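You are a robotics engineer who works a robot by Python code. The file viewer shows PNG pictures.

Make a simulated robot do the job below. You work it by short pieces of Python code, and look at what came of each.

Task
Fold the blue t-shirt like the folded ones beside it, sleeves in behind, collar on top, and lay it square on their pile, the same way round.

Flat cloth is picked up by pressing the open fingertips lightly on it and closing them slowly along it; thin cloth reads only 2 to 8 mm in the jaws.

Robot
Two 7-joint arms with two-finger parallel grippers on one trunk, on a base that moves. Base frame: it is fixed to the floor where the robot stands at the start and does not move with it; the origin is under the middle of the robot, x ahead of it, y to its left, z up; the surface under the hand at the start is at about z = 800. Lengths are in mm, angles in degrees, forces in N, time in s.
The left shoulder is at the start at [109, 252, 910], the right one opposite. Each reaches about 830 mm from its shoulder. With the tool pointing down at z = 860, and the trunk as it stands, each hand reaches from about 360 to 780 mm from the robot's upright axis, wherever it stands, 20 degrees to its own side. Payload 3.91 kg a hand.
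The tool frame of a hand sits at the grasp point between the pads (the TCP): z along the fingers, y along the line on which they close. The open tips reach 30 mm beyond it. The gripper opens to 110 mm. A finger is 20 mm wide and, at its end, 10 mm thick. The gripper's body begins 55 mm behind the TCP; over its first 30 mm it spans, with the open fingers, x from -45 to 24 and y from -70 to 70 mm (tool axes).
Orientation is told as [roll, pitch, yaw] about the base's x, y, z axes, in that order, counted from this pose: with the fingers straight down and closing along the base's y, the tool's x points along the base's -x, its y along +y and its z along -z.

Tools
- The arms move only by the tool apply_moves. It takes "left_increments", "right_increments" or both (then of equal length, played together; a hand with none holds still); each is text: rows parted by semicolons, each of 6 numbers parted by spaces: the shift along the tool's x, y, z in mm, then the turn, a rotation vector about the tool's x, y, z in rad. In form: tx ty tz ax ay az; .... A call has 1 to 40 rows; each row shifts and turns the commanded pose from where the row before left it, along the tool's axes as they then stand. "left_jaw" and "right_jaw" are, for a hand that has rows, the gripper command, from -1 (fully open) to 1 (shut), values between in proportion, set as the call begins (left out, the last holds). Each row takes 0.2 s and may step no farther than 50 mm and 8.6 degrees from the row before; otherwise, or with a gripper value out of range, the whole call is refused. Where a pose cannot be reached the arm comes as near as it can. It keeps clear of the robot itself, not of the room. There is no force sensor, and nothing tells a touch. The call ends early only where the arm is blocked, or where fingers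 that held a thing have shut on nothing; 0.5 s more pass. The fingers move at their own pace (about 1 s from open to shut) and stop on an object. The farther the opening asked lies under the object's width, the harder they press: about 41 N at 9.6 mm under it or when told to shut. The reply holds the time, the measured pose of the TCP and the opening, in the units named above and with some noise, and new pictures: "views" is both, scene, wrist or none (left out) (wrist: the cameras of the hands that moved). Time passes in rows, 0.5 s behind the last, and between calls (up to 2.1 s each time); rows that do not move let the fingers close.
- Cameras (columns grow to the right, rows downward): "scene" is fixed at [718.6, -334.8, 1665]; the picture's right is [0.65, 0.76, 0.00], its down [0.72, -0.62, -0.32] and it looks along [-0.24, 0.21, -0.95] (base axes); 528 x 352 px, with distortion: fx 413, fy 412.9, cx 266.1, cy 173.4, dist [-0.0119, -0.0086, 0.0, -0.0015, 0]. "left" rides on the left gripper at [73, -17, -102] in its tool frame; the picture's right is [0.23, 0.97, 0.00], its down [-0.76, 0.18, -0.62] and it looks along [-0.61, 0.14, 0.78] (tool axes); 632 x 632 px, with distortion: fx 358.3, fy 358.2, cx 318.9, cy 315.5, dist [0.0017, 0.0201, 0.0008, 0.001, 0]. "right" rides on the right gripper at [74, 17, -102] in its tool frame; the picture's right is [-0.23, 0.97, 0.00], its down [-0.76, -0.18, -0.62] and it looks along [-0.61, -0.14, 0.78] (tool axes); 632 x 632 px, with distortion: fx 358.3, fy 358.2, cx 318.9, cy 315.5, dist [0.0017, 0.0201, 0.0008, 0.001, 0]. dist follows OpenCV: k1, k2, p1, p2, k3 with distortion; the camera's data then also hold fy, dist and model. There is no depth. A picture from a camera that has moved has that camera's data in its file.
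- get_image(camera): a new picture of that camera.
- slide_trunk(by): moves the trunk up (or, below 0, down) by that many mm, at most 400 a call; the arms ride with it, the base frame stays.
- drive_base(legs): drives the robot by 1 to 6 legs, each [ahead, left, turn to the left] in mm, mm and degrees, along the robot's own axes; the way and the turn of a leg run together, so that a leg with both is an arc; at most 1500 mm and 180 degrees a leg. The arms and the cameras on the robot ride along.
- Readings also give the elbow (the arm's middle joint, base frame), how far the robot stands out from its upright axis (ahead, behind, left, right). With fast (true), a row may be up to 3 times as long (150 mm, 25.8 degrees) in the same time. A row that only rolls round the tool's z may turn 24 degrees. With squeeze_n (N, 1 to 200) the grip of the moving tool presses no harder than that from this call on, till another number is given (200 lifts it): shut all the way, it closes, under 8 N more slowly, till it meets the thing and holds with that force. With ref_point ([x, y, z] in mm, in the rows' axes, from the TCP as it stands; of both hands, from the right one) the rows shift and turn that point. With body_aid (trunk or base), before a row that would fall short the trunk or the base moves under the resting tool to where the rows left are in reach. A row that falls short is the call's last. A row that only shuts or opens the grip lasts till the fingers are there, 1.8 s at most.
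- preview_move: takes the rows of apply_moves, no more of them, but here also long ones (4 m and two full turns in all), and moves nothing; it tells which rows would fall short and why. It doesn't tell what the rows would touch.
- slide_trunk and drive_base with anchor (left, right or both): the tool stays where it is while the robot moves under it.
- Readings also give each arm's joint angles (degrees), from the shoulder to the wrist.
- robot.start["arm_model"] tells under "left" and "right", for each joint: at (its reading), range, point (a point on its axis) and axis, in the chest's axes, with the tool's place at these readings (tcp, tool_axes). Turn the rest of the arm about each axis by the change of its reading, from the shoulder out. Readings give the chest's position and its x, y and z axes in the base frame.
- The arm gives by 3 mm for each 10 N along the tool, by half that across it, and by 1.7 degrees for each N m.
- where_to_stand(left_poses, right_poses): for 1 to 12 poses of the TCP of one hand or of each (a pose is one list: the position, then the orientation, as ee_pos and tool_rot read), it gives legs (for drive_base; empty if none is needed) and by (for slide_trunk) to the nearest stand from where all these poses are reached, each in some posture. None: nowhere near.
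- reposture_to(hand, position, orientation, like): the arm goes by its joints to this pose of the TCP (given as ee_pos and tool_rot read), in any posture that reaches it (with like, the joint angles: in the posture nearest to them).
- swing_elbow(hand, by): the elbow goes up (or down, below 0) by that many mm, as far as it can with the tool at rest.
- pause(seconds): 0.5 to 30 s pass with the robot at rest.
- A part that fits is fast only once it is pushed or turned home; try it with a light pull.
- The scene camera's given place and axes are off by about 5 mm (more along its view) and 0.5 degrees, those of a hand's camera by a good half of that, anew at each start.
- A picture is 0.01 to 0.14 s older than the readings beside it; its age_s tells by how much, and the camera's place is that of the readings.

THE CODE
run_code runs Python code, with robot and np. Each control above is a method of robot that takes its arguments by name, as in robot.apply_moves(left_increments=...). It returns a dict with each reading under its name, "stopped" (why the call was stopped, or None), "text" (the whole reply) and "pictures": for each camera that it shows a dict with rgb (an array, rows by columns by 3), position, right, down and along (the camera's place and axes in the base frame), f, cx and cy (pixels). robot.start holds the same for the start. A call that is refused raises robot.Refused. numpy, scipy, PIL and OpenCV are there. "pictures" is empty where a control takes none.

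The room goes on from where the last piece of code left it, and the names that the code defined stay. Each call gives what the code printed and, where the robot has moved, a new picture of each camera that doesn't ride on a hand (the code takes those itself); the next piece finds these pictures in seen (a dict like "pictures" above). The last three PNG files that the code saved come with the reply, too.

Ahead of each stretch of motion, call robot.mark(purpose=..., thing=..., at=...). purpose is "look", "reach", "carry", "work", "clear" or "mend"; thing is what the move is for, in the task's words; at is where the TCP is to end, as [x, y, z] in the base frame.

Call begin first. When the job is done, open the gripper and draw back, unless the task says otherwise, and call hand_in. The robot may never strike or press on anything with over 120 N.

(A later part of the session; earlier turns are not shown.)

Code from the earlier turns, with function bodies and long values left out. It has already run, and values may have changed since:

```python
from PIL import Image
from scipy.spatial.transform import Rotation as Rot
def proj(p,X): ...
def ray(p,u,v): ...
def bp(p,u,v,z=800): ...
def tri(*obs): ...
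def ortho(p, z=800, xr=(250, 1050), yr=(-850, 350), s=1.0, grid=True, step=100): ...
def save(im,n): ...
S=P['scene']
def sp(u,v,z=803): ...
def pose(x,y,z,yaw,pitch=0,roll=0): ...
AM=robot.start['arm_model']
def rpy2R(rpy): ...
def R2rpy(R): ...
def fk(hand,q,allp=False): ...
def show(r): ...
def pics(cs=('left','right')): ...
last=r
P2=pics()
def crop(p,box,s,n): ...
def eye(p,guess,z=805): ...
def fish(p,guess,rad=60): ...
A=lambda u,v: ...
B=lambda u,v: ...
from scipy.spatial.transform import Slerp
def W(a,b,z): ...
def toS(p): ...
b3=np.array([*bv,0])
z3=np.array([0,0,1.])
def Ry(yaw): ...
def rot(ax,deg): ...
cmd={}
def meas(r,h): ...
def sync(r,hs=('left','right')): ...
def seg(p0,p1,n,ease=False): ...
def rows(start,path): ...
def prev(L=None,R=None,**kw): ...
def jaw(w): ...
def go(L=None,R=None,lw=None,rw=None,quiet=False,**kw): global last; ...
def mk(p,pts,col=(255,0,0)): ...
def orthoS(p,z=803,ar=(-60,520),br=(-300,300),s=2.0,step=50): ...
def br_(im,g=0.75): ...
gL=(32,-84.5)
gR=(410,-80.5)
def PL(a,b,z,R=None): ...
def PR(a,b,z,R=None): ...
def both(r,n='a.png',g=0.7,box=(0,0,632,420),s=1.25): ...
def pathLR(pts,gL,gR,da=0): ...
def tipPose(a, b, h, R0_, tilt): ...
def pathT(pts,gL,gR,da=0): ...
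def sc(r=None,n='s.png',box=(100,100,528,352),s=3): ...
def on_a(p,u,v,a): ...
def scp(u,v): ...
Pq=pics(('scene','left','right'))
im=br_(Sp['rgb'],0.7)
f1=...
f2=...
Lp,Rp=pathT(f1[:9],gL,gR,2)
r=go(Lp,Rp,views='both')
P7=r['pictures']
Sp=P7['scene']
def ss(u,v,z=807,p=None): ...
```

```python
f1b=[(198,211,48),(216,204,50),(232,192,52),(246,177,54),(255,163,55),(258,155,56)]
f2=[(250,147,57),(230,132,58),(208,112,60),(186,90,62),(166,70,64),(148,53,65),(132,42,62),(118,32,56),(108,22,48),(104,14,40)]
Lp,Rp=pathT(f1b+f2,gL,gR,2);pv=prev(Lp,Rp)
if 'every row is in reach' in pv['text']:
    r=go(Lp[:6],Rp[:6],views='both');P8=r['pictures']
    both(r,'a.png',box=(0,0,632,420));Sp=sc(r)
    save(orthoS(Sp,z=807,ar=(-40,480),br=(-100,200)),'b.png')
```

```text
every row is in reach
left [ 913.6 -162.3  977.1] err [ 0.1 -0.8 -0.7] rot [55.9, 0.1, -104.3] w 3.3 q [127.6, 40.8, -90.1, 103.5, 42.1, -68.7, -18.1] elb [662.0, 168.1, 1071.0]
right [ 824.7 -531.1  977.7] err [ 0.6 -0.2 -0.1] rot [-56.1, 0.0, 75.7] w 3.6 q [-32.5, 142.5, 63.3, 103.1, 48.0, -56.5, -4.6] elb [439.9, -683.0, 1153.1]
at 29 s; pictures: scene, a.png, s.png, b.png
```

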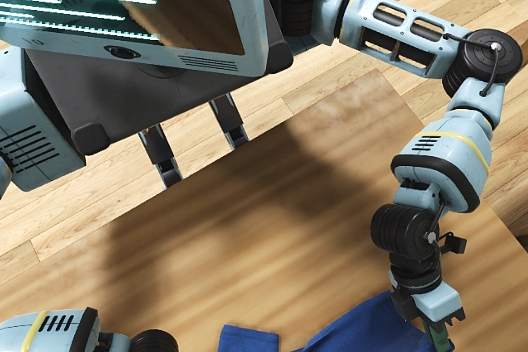

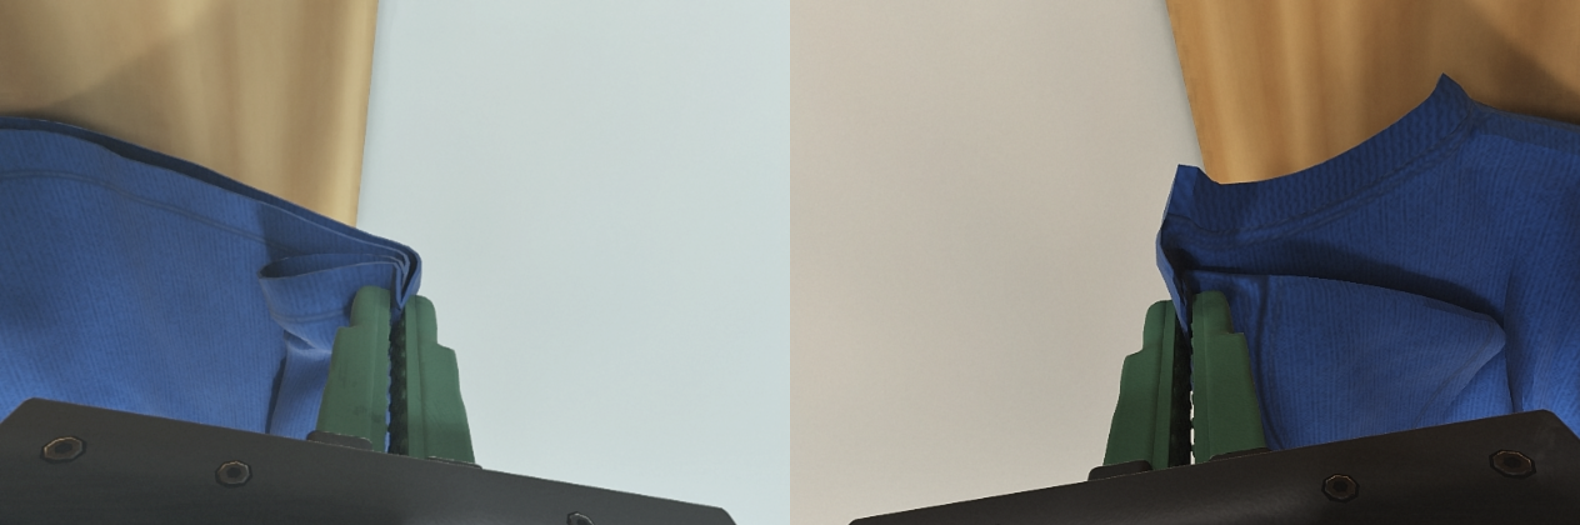

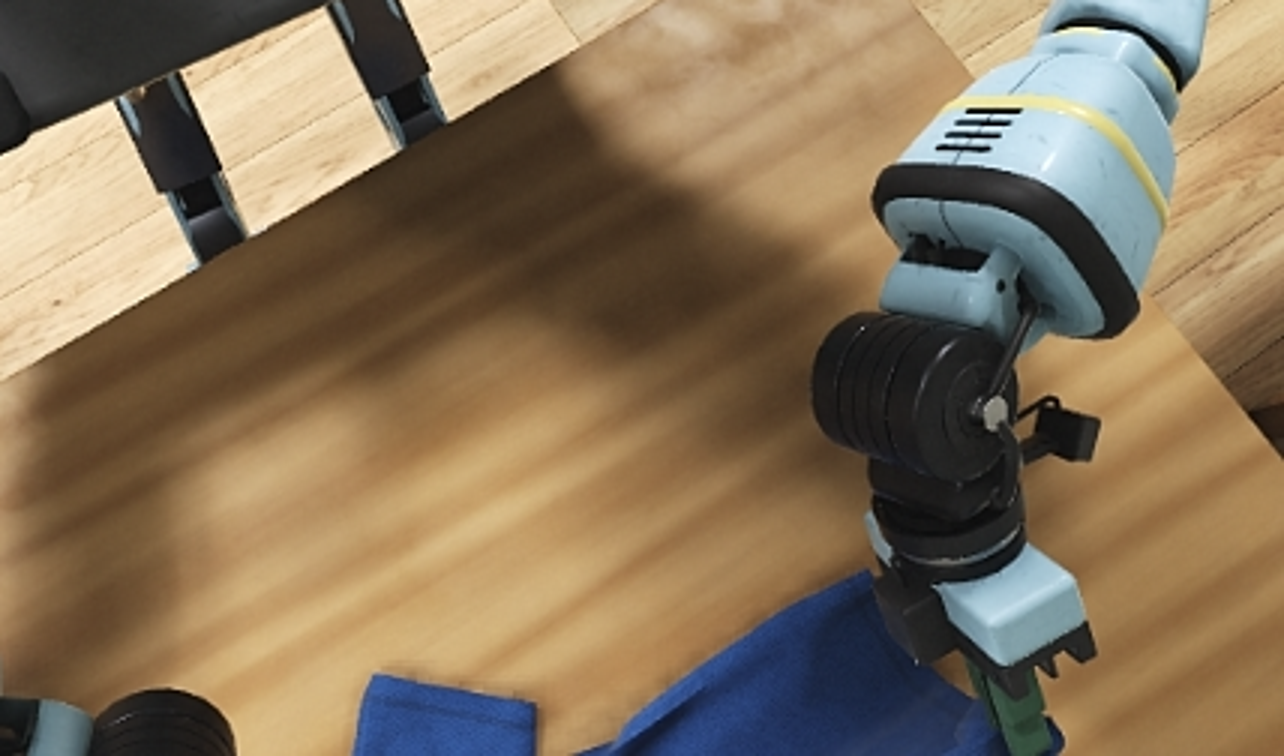

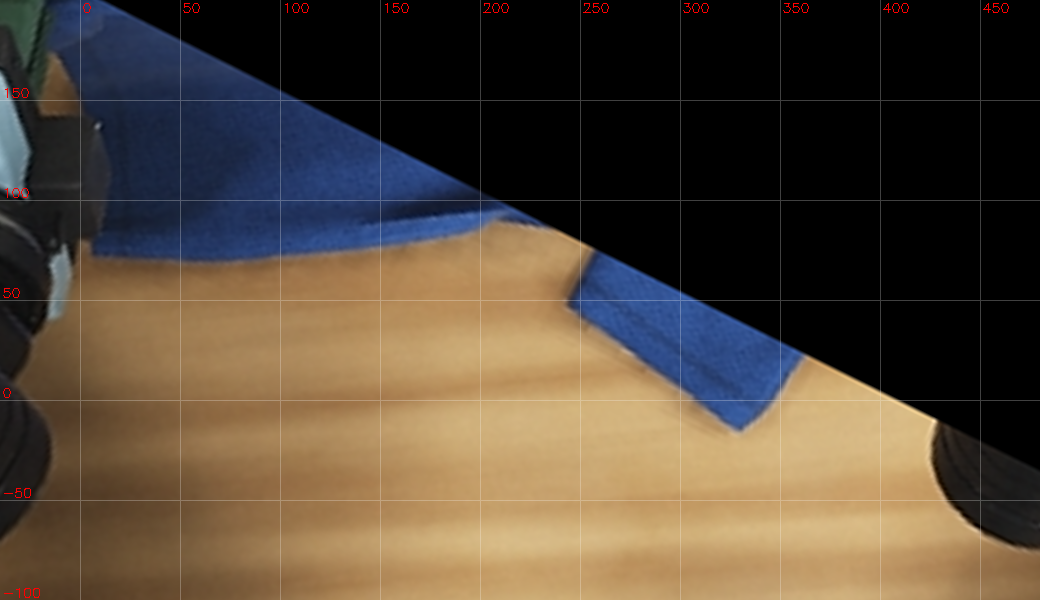

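```python
f2=[(252,150,57),(240,141,58),(223,128,60),(203,110,62),(182,91,64),(162,73,66)]
Lp,Rp=pathT(f2,gL,gR,2)
robot.mark(purpose='work',thing='blue t-shirt',at=W(410,0,845).round().tolist())
r=go(Lp,Rp,views='both');P9=r['pictures']
both(r,'a.png',box=(0,0,632,420));Sp=sc(r)
```

```text
left [ 818.6 -138.   891.1] err [ 0.6 -0.7 -0.1] rot [66.1, -0.1, -104.3] w 3.3 q [115.3, 48.7, -97.4, 127.2, 10.9, -77.2, 2.5] elb [640.2, 210.2, 1013.0]
right [ 728.4 -506.8  890.5] err [-0.2 -0.1 -0.7] rot [-66.1, 0.0, 75.7] w 3.6 q [-44.0, 135.9, 58.7, 126.9, 13.5, -73.8, 18.8] elb [424.9, -712.0, 1092.0]
at 31 s; pictures: scene, a.png, s.png
```

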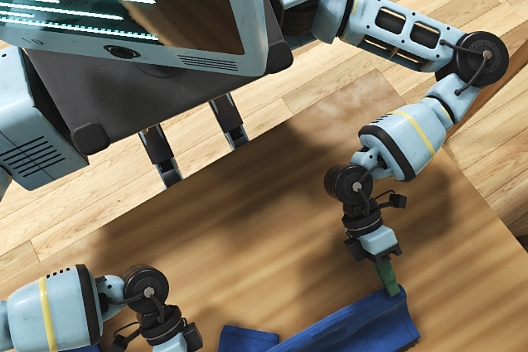

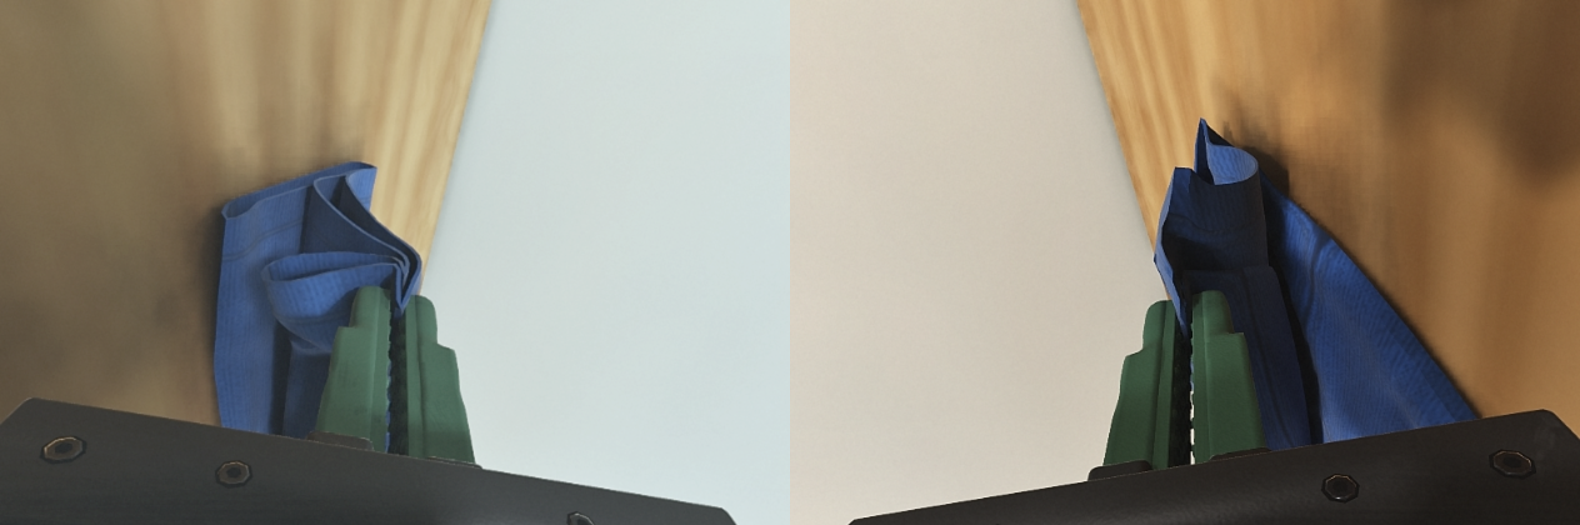

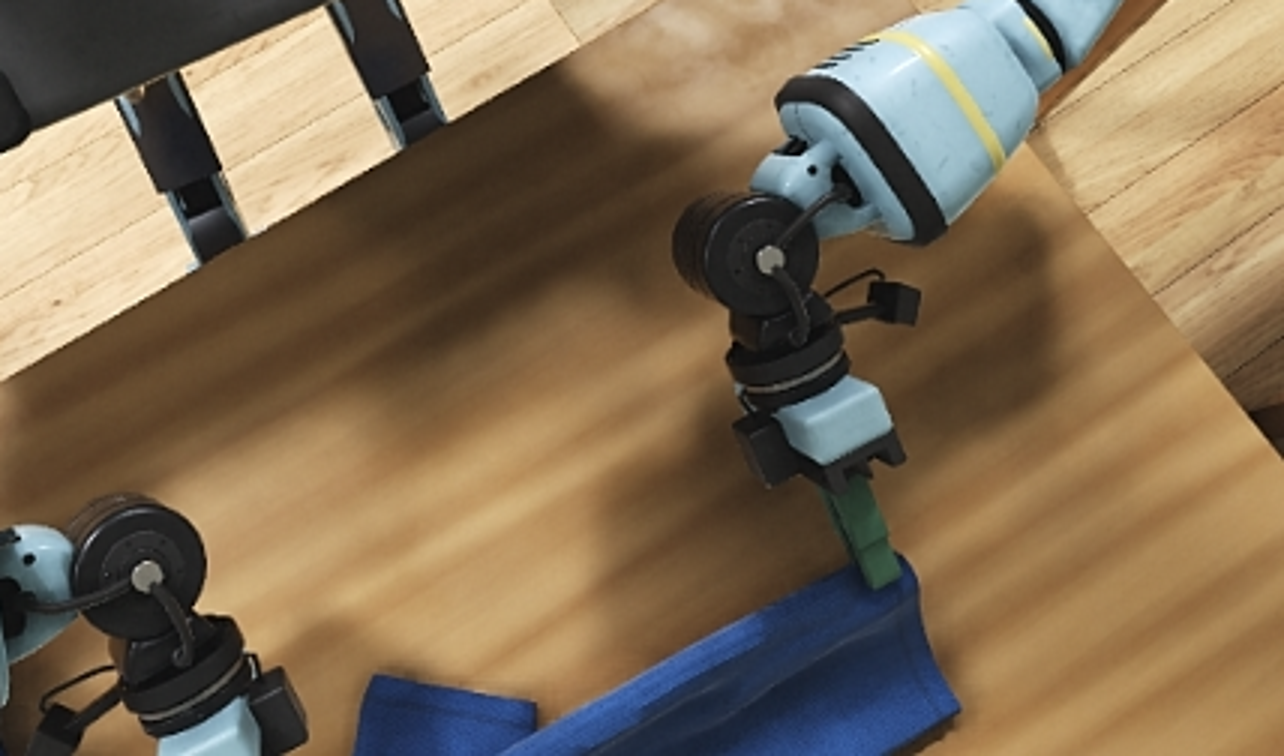

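```python
f3=[(153,61,66),(141,50,65),(127,40,62),(114,31,57),(104,23,51),(98,17,45),(95,14,41)]
Lp,Rp=pathT(f3,gL,gR,2)
r=go(Lp,Rp,views='both');P10=r['pictures']
both(r,'a.png',box=(0,0,632,420));Sp=sc(r)
save(orthoS(Sp,z=812,ar=(-40,480),br=(-100,220)),'b.png')
```

```text
left [ 761.1 -124.1  843. ] err [ 0.6 -1.3  0.4] rot [41.0, -0.1, -103.9] w 3.3 q [116.1, 49.3, -95.0, 130.0, 38.8, -80.5, -3.3] elb [639.0, 213.0, 1018.1]
right [ 671.4 -493.1  842.8] err [ 0.2 -0.9  0.2] rot [-41.2, 0.2, 75.7] w 3.6 q [-40.3, 135.5, 57.9, 129.7, 41.8, -68.5, 10.6] elb [420.2, -713.0, 1108.2]
at 34 s; pictures: scene, a.png, s.png, b.png
```

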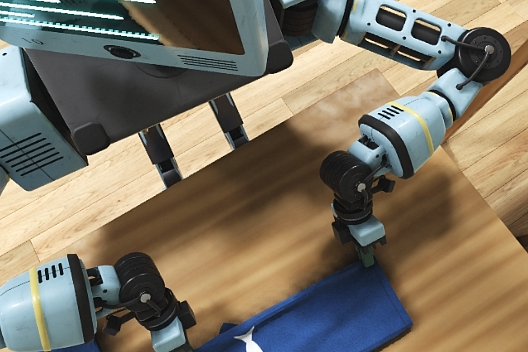

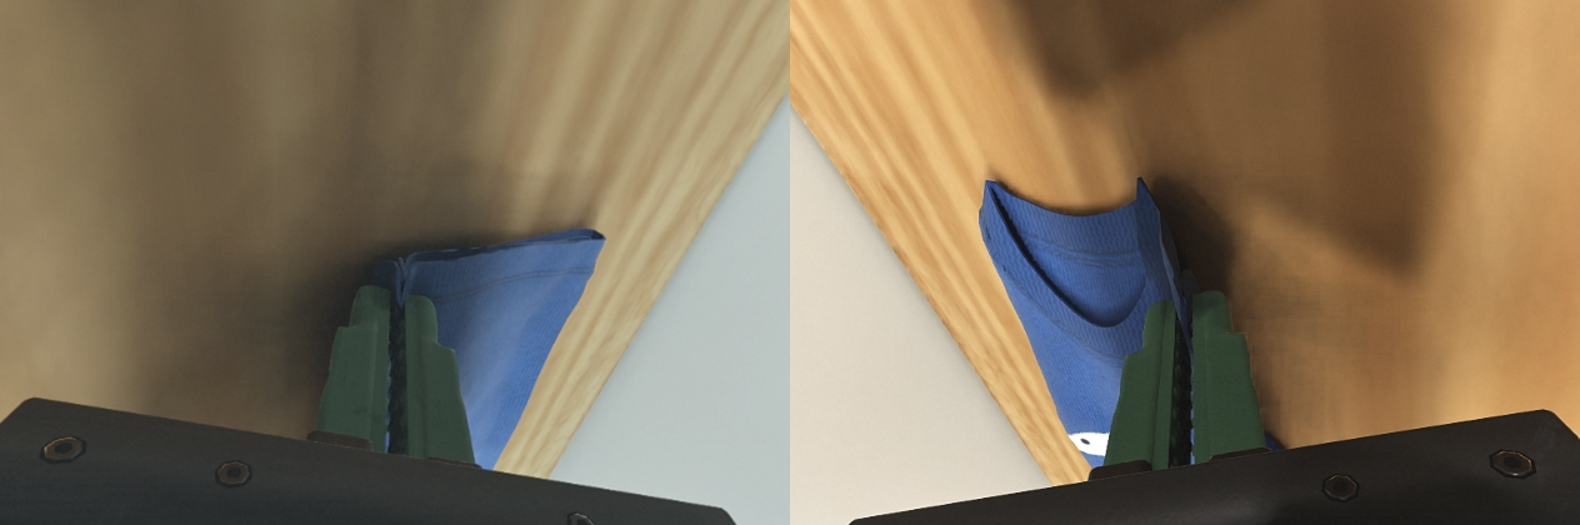

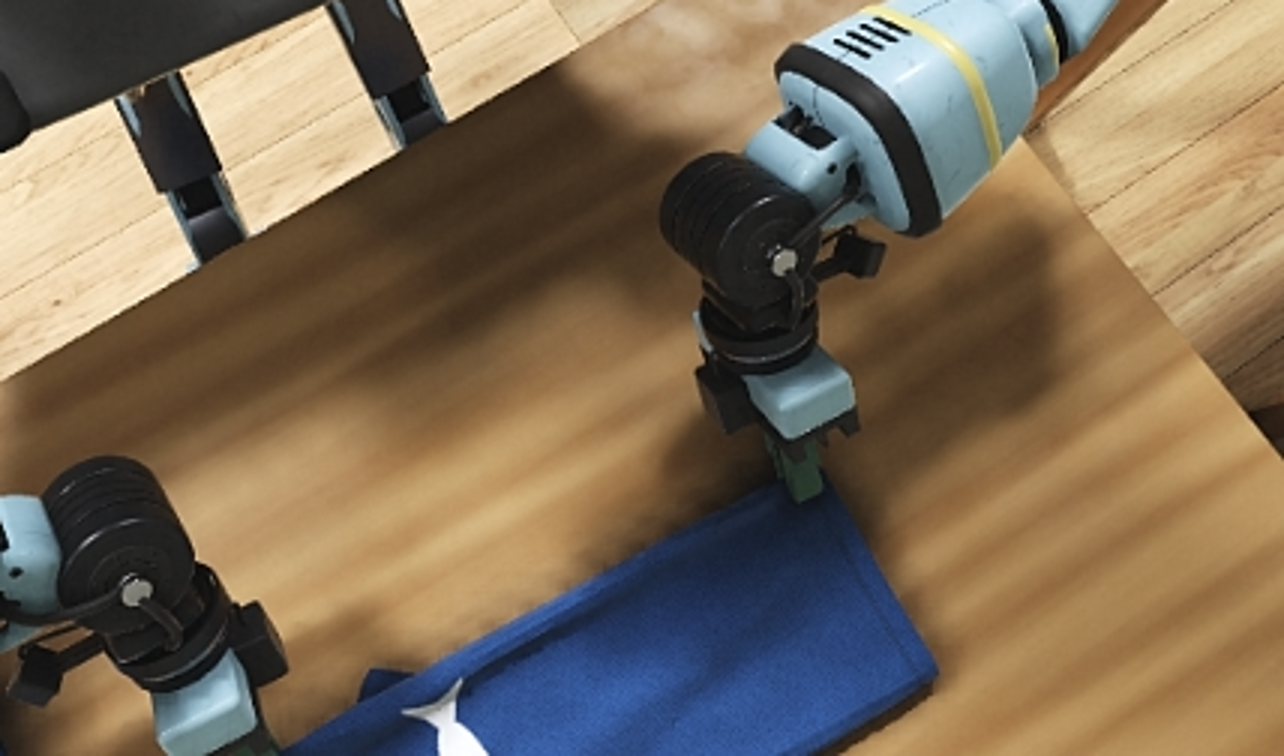

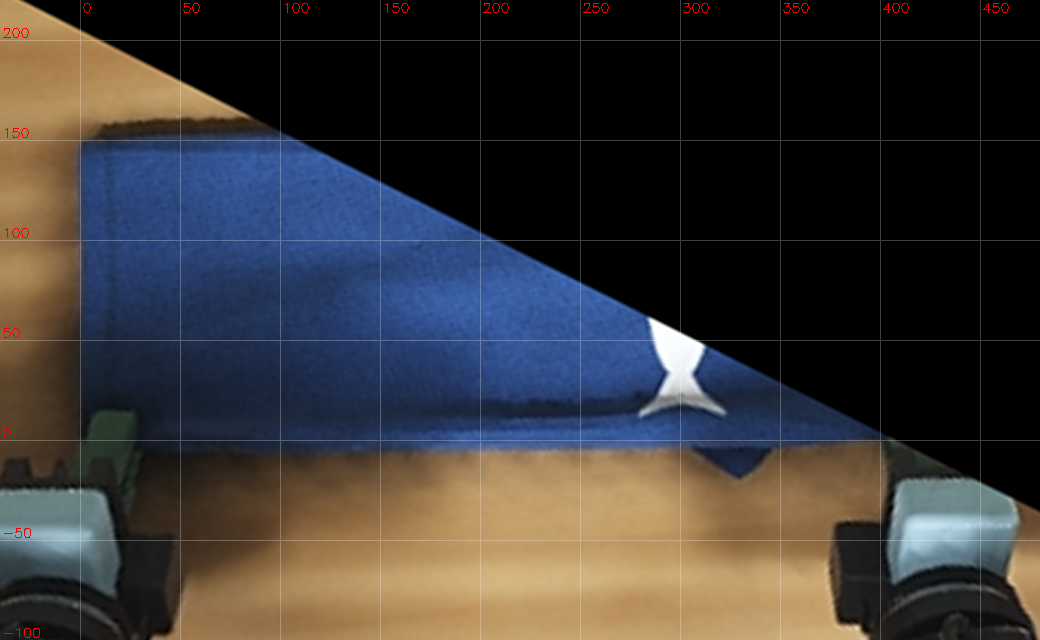

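```python
for z in (812,818):
    print(z,'R',[toS(bp(P10['right'],(u-790)/1.25,v/1.25,z)) for u,v in[(988,181),(980,235),(1020,335),(1058,420),(1088,482),(1141,178)]])
    print(z,'L',[toS(bp(P10['left'],u/1.25,v/1.25,z)) for u,v in[(605,238),(570,320),(530,400),(497,467)]])
Image.fromarray(br_(P10['left']['rgb'],0.5)).crop((250,150,510,300)).resize((1560,900),Image.BICUBIC).save('c.png')
Image.fromarray(br_(P10['right']['rgb'],0.7)).crop((130,120,430,400)).resize((1200,1120),Image.BICUBIC).save('b.png')
```

```text
812 R [array([456.7, 130.9]), array([430.2, 169.4]), array([362.8, 188.1]), array([280.6, 203. ]), array([199.6, 212.7]), array([455.8,  29.6])]
812 L [array([ 14.3, 161.8]), array([ 66.9, 174.1]), array([134.6, 179.7]), array([210.9, 186.9])]
818 R [array([458.4, 117.6]), array([433.6, 153.8]), array([370.3, 171.3]), array([293.2, 185.3]), array([217.2, 194.4]), array([457.5,  22.5])]
818 L [array([ 10.9, 146.3]), array([ 60.2, 157.8]), array([123.7, 163.1]), array([195.3, 169.8])]
at 34 s; pictures: c.png, b.png
```

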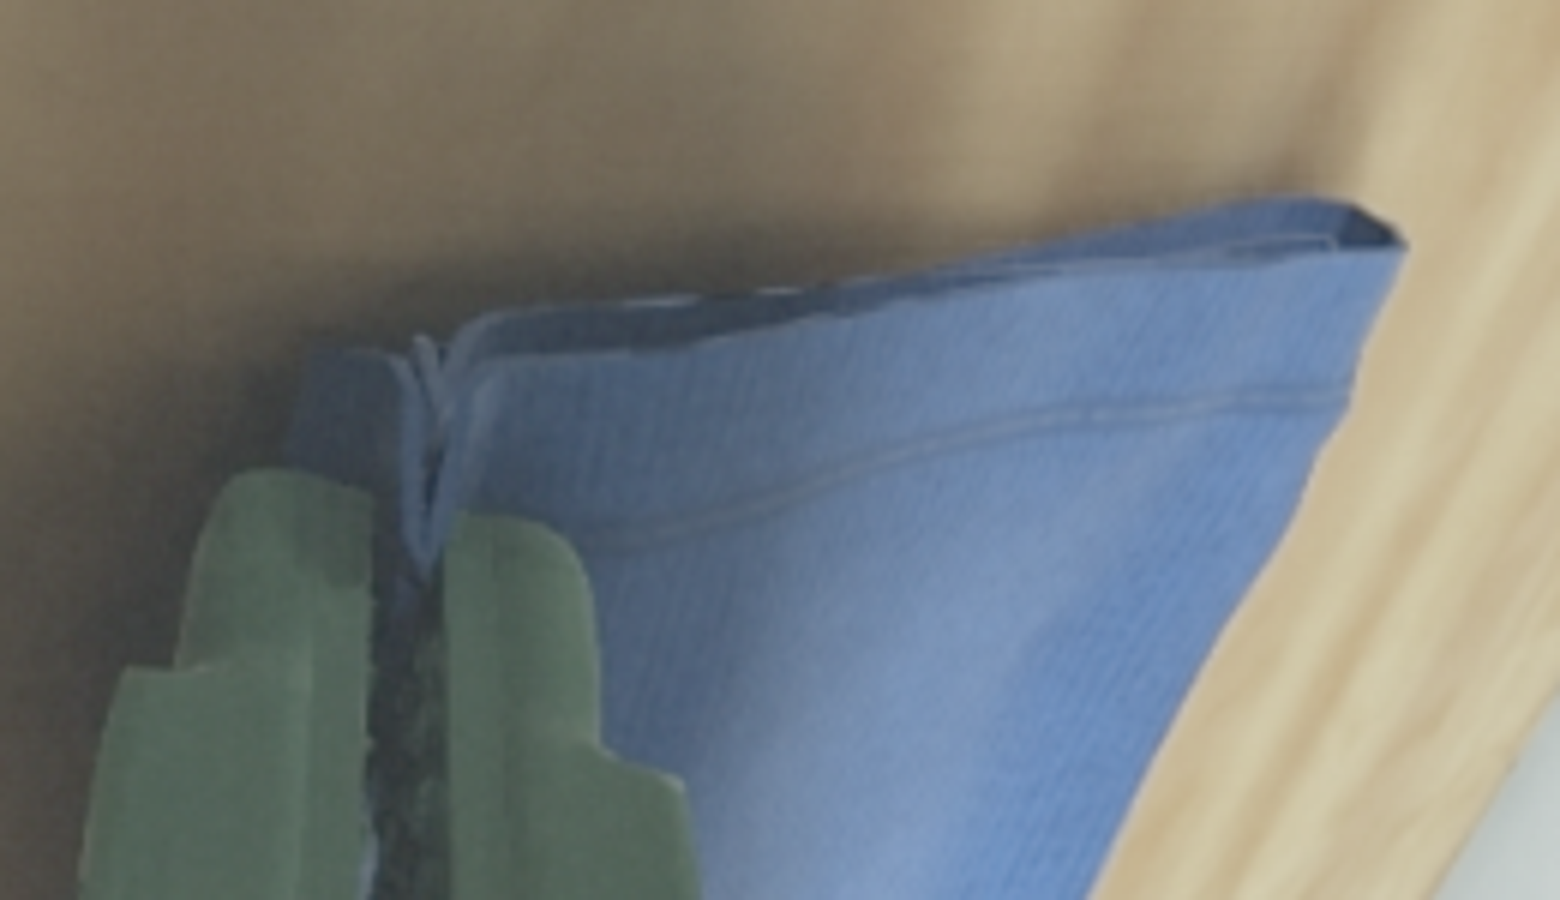

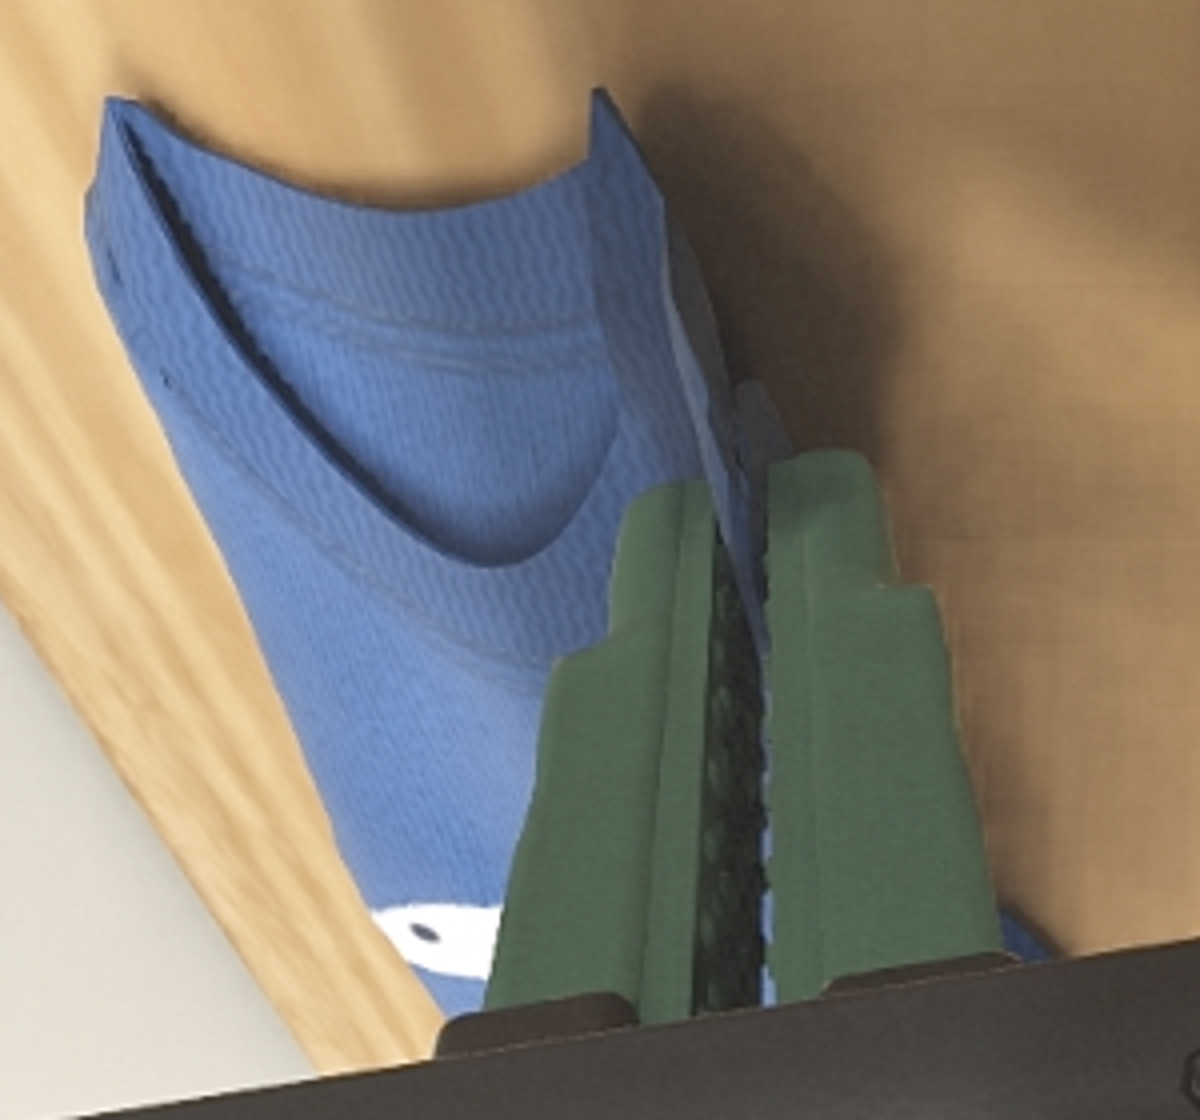

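```python
Lp,Rp=pathT([(90,14,41),(85,14,41),(83,14,41)],gL,gR,2)
r=go(Lp,Rp,quiet=True)
robot.mark(purpose='clear',thing='blue t-shirt',at=W(410,-60,890).round().tolist())
Lp,Rp=pathT([(83,15,41),(82,16,41)],gL,gR,2)
r=go(Lp,Rp,lw=24,rw=24,views='wrist');both(r,'b.png')
Lp,Rp=pathT([(75,22,41),(62,35,40),(48,55,36),(40,80,30)],gL,gR,2)
r=go(Lp,Rp,views='both');P11=r['pictures'];both(r,'a.png');Sp=P11['scene']
save(orthoS(Sp,z=812,ar=(-40,480),br=(-100,220)),'c.png')
```

```text
left [ 747.9 -120.4  844.7] err [ 0.  -0.8  0.1] rot [41.2, -0.1, -104.0] w 24.1 q [116.9, 50.0, -96.3, 132.8, 38.2, -81.6, -1.3] elb [637.0, 217.0, 1022.0]
right [ 659.1 -489.8  845.1] err [ 0.5 -0.8  0.5] rot [-41.3, 0.1, 75.6] w 23.8 q [-40.6, 134.6, 58.5, 132.4, 41.2, -70.5, 11.5] elb [415.9, -716.0, 1106.1]
left [ 712.6 -110.7  912.3] err [ 0.9 -0.2  0.3] rot [30.2, 0.1, -104.2] w 24.1 q [125.7, 50.8, -87.5, 135.3, 64.5, -89.0, -5.9] elb [635.9, 220.1, 1063.1]
right [ 622.3 -480.3  912.1] err [-0.1 -0.5  0.1] rot [-30.1, 0.2, 75.9] w 23.8 q [-29.3, 131.9, 65.0, 135.0, 69.2, -72.9, 0.5] elb [389.0, -719.9, 1152.3]
at 37 s; pictures: scene, b.png, a.png, c.png
```

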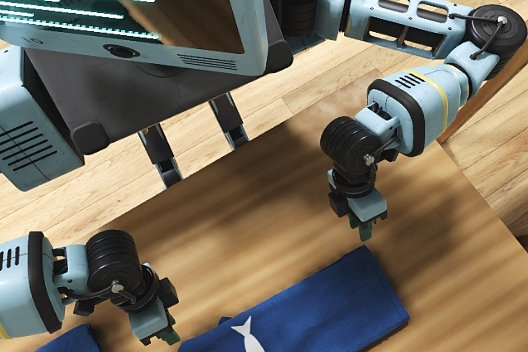

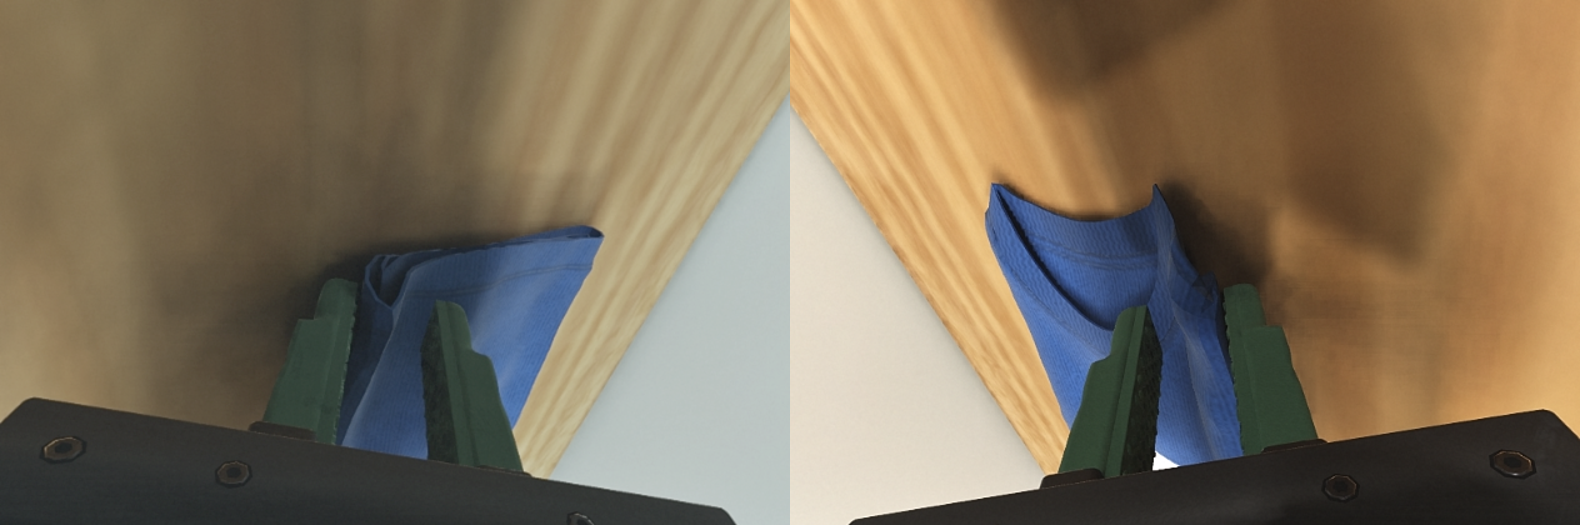

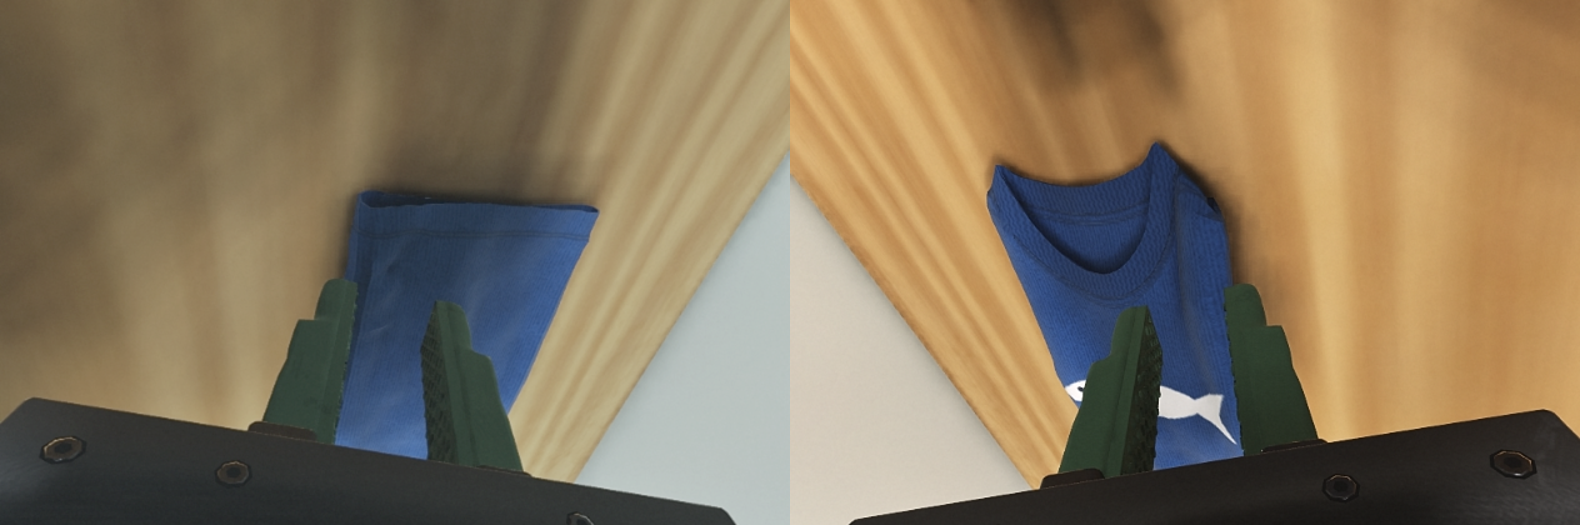

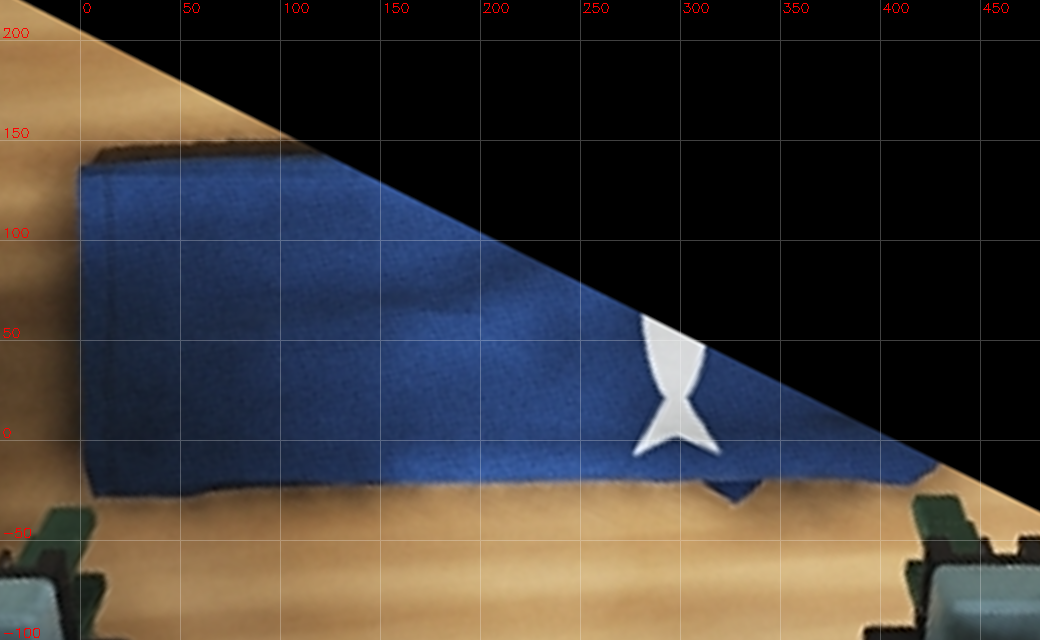

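```python
print(proj(P2['left'],[[514,-620,838],[705,-640,838],[600,-630,820]]))
Image.fromarray(br_(P2['left']['rgb'],0.6)).crop((0,60,140,260)).resize((840,1200),Image.BICUBIC).save('a.png')
Image.fromarray(br_(S['rgb'],0.6)).crop((20,310,120,352)).resize((1200,504),Image.BICUBIC).save('b.png')
from scipy.optimize import least_squares
def chest(base):
    Rz=rot(z3,base[2]);Cc=np.array([[0.8385,0,-0.5449],[0,1,0],[0.5449,0,0.8385]]).T
    return np.array([base[0],base[1],0])+Rz@np.array([62.5,1,1060.4]),Rz@Cc
def ik(h,pose,base,q0,wq=0.02):
    c,Cc=chest(base);p=Cc.T@(pose[0]-c);Q=Cc.T@pose[1]
    lo,hi=np.array(AM[h]['range']).T
    def f(q):
        P_,R_=fk(h,q);return np.r_[P_-p,Rot.from_matrix(R_.T@Q).as_rotvec()*300,wq*(q-q0)]
    s=least_squares(f,np.clip(q0,lo+1,hi-1),bounds=(lo,hi))
    P_,R_,ps,ax=fk(h,s.x,True)
    return s.x.round(0),round(np.linalg.norm(s.fun[:6]),1),(ps@Cc.T+c)
def tip(X,yaw,out=0,tilt=0):
    # out: wrist leans toward the tool's +x (camera side); tilt about the tool x axis handled by caller
    Q=Ry(yaw)@rot([0,1,0],-out)
    return (np.array(X)-30*Q[:,2],Q)
t=tip(W(0,0,0),-14.2,8);print(t[1][:,2]@b3, t[1][:,0]@b3)
def segd(a,b,c,d):
    s=np.linspace(0,1,15)[:,None];A_=a+(b-a)*s;B_=c+(d-c)*s
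    return np.linalg.norm(A_[:,None]-B_[None],axis=2).min().round()
for base in [(200,-330,-14),(205,-290,-20),(200,-380,-14)]:
    ql,el,pl=ik('left',tip(W(232,122,812),-194.2,8),base,np.array([130,40,-85,90,95,-90,-90.]))
    qr,er,pr=ik('right',tip(W(225,0,812),-14.2,8),base,np.array([140,30,-85,90,95,-90,70.]))
    print(base,ql,el,pl[3].round(),qr,er,pr[3].round(),segd(pl[3],pl[5],pr[3],pr[5]))
```

```text
[[-60.11747828 -46.44599113]
 [ 38.9878218  174.49024158]
 [  6.93007572  73.30656389]]
0.13917310096006544 -0.9902680687415703
(200, -330, -14) [ 121.   16.  -90.   58.   94.  -94. -138.] 0.0 [ 672. -119. 1039.] [125. -11. -96.  71.  86. -83.  83.] 0.0 [ 550. -578. 1058.] 103.0
(205, -290, -20) [ 121.   22.  -90.   64.   95.  -94. -132.] 0.0 [ 699.  -99. 1039.] [125. -13. -96.  71.  86. -83.  78.] 0.0 [ 527. -565. 1058.] 119.0
(200, -380, -14) [ 121.   25.  -90.   67.   94.  -94. -138.] 0.0 [ 670. -120. 1040.] [125. -21. -96.  60.  87. -83.  82.] 0.0 [ 543. -575. 1056.] 102.0
at 37 s; pictures: a.png, b.png
```

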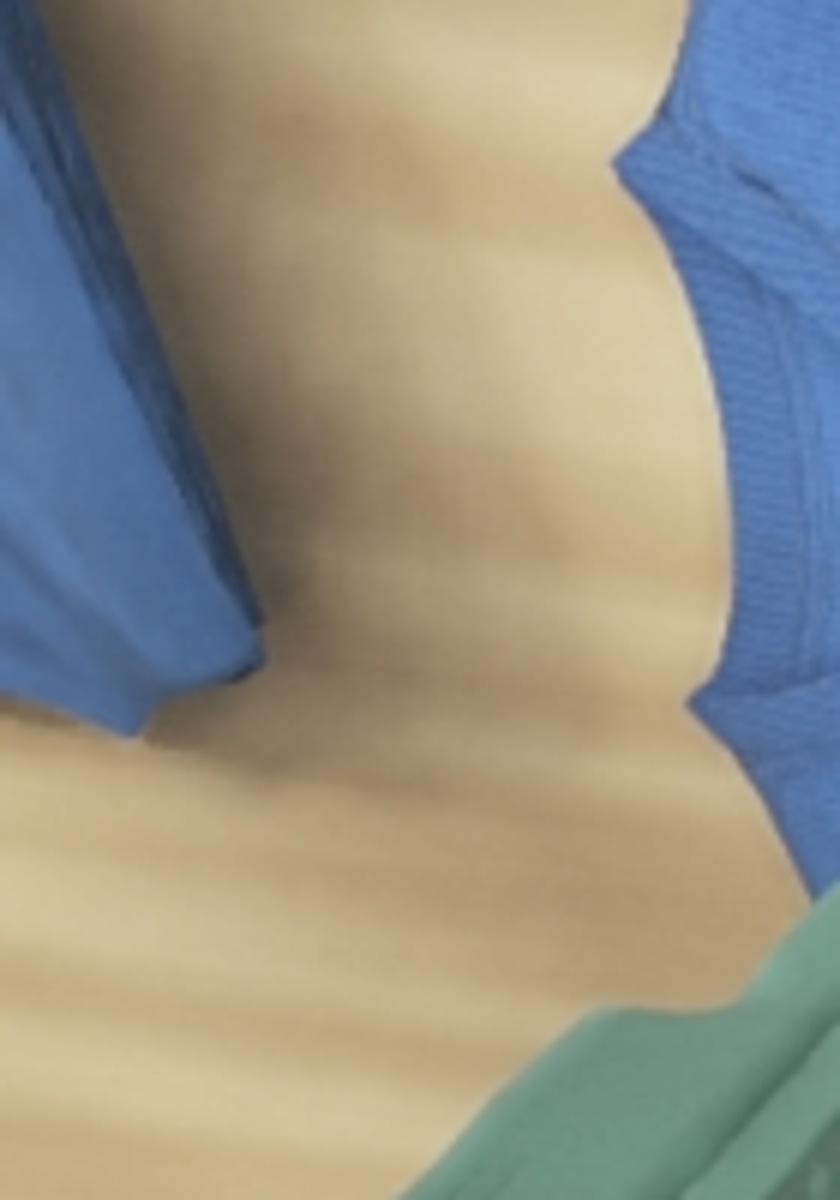

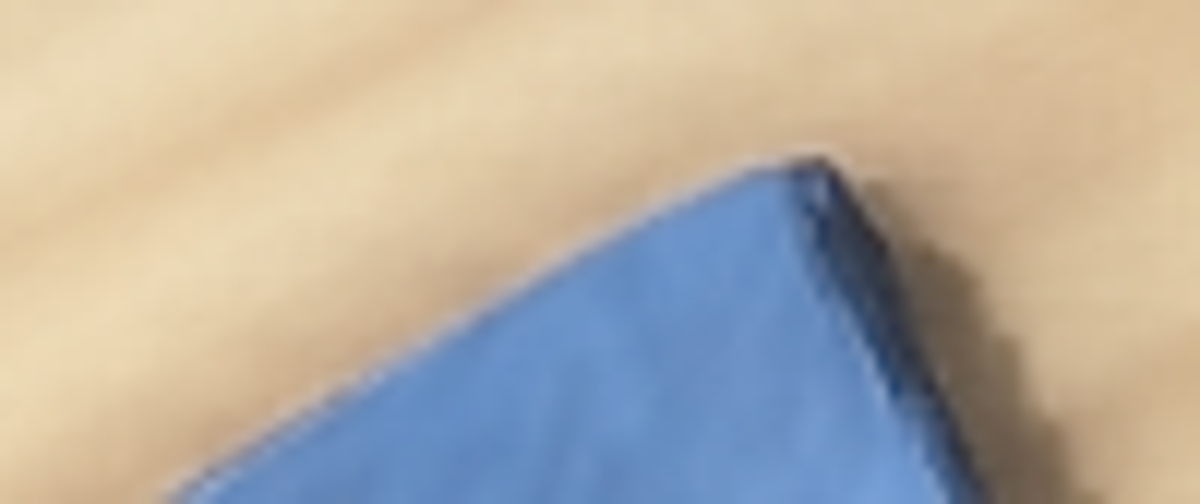

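```python
Pq=pics(('scene',));save(orthoS(Pq['scene'],z=812,ar=(-40,480),br=(-100,220)),'c.png')
print(last['time_s'],last['left_ee_pos'],last['right_ee_pos'],last['robot x, y, heading'])
def edge_x(y): return 375.6+(y+380)*0.151
for base in [(215,-180,-35),(200,-220,-35),(190,-250,-30),(190,-220,-40),(180,-240,-40),(180,-200,-45),(200,-280,-28)]:
  for oL,oR in[(8,8),(8,14)]:
    ql,el,pl=ik('left',tip(W(232,122,812),-194.2,oL),base,np.array([130,40,-85,90,95,-90,-90.]))
    qr,er,pr=ik('right',tip(W(225,0,812),-14.2,oR),base,np.array([140,30,-85,90,95,-90,70.]))
    print(base,oR,round(edge_x(base[1])-base[0]),ql,el,qr,er,segd(pl[3],pl[5],pr[3],pr[5]))
```

```text
37.2 [712.6, -110.7, 912.3] [622.3, -480.3, 912.1] [215.5, -180.1, -14.0]
(215, -180, -35) 8 191 [ 121.   31.  -90.   70.   95.  -93. -120.] 0.0 [125. -16. -96.  66.  87. -81.  62.] 0.0 145.0
(215, -180, -35) 14 191 [ 121.   31.  -90.   70.   95.  -93. -120.] 0.0 [126. -14. -97.  73.  82. -78.  68.] 0.0 163.0
(200, -220, -35) 8 200 [ 121.   37.  -90.   74.   95.  -93. -122.] 0.0 [120. -23. -90.  58.  80. -85.  61.] 5.7 147.0
(200, -220, -35) 14 200 [ 121.   37.  -90.   74.   95.  -93. -122.] 0.0 [125. -22. -97.  64.  83. -78.  67.] 0.0 158.0
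(190, -250, -30) 8 205 [ 121.   32.  -90.   69.   95.  -93. -127.] 0.0 [120. -23. -90.  56.  81. -85.  63.] 0.5 130.0
(190, -250, -30) 14 205 [ 121.   32.  -90.   69.   95.  -93. -127.] 0.0 [125. -21. -98.  64.  82. -78.  70.] 0.0 146.0
(190, -220, -40) 8 210 [ 121.   46.  -90.   78.   96.  -92. -122.] 0.0 [120. -23. -90.  62.  79. -81.  59.] 40.6 188.0
(190, -220, -40) 14 210 [ 121.   46.  -90.   78.   96.  -92. -122.] 0.0 [119. -23. -90.  65.  73. -80.  63.] 29.7 193.0
(180, -240, -40) 8 217 [ 121.   48.  -90.   79.   96.  -93. -124.] 0.0 [119. -23. -90.  63.  79. -80.  61.] 58.0 203.0
(180, -240, -40) 14 217 [ 121.   48.  -90.   79.   96.  -93. -124.] 0.0 [118. -23. -90.  66.  72. -79.  64.] 47.5 208.0
(180, -200, -45) 8 223 [ 121.   51.  -90.   79.   96.  -92. -121.] 0.0 [119. -23. -90.  63.  79. -79.  56.] 65.5 218.0
(180, -200, -45) 14 223 [ 121.   51.  -90.   79.   96.  -92. -121.] 0.0 [118. -23. -90.  66.  73. -77.  59.] 53.6 221.0
(200, -280, -28) 8 191 [ 121.   35.  -90.   74.   95.  -93. -127.] 0.0 [120. -23. -90.  59.  80. -86.  68.] 1.5 133.0
(200, -280, -28) 14 191 [ 121.   35.  -90.   74.   95.  -93. -127.] 0.0 [126. -22. -98.  66.  82. -79.  75.] 0.0 148.0
at 37 s; pictures: c.png
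```

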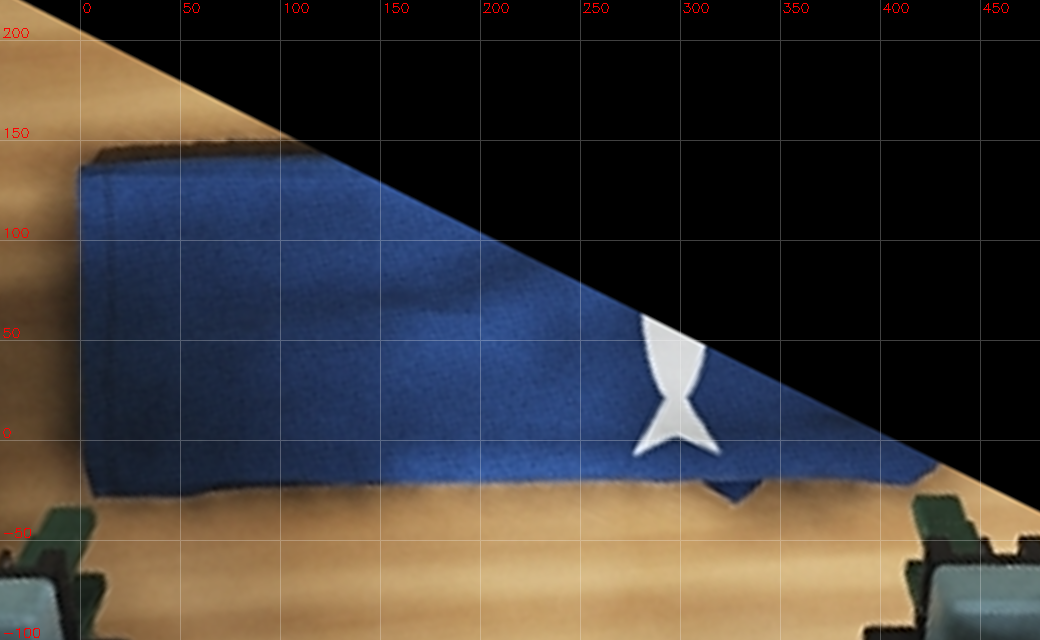

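```python
robot.mark(purpose='reach',thing='blue t-shirt',at=[495,-601,912])
r=robot.drive_base(legs=[[0,0,-20]]);last=r;show(r);sync(r)
base=r['robot x, y, heading']
P12=pics()
def bez(p0,pm,p1,n,Rmid=None):
    Rs=[p0[1]]+([Rmid] if Rmid is not None else [])+[p1[1]]
    s=Slerp(np.linspace(0,1,len(Rs)),Rot.from_matrix(Rs));out=[]
    for i in range(1,n+1):
        t=i/n;t=0.6*t+0.4*(3*t*t-2*t**3)
        out.append(((1-t)**2*p0[0]+2*t*(1-t)*np.array(pm)+t*t*p1[0],s(min(t,1)).as_matrix()))
    return out
preL=tip(W(232,122,890),-194.2,8)
Lp=bez(cmd['left'],W(200,50,980),preL,12)
midR=(cmd['right'][0]+[10,10,100],Ry(35))
Rp=seg(cmd['right'],midR,12,True)
prev(Lp,Rp);
```

```text
stopped None
time_s 38.5
left_ee_pos [705.6, -286.9, 911.6]
left_tool_rot [30.3, 0.2, -124.3]
left_width 24.1
left_joint angles [125.7, 50.7, -87.5, 135.3, 64.3, -89.1, -5.8]
left_elbow [747.9, 49.9, 1062.9]
right_ee_pos [494.0, -603.1, 911.9]
right_tool_rot [-30.2, 0.2, 55.7]
right_width 23.8
right_joint angles [-29.4, 131.9, 64.9, 135.1, 69.0, -72.8, 0.6]
right_elbow [192.0, -747.9, 1152.2]
trunk travel left (down, up) [-312.0, 202.0]
robot x, y, heading [215.5, -185.6, -34.3]
stands out [500.0, 310.0, 560.0, 560.0]
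chest position [265.6, -215.9, 1061.2]
chest axes [[0.695, -0.4703, -0.5439], [0.5606, 0.8281, 0.0004], [0.4502, -0.3052, 0.8392]]
every row is in reach
at 38 s; pictures: scene
```

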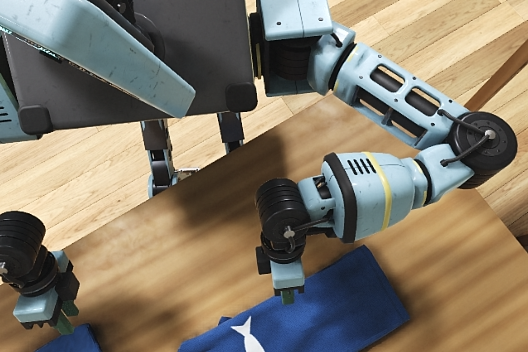

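```python
robot.mark(purpose='reach',thing='blue t-shirt',at=W(232,122,838).round().tolist())
r=go(Lp,Rp,lw=56,rw=56,views='both');P13=r['pictures'];both(r,'a.png')
save(br_(orthoS(P13['left'],z=815,ar=(-20,500),br=(-80,220)),0.7),'b.png')
tR=tip(W(300,-10,925),-14.2,12)
qr,er,pr=ik('right',tR,base,np.array([135,20,-85,90,95,-90,70.]));print(qr,er,pr[3].round(),tR[0].round(),R2rpy(tR[1]).round(1))
```

```text
left [ 842.8 -350.2  919.5] err [ 0.4  0.7 -0.2] rot [-0.2, -8.0, 165.8] w 56.1 q [126.5, 29.1, -85.7, 67.7, 97.5, -101.1, -120.4] elb [749.1, -75.0, 1070.8]
right [ 504.9 -592.2 1012. ] err [0.9 0.9 0.1] rot [0.0, 0.2, 34.9] w 55.8 q [-23.1, 140.5, 73.8, 107.6, 116.3, -88.7, -5.1] elb [225.0, -720.9, 1197.1]
[135.  -2. -88.  82.  91. -88.  64.] 0.0 [ 430. -588. 1118.] [ 688. -382.  954.] [ -0.  -12.  -14.2]
at 41 s; pictures: scene, a.png, b.png
```

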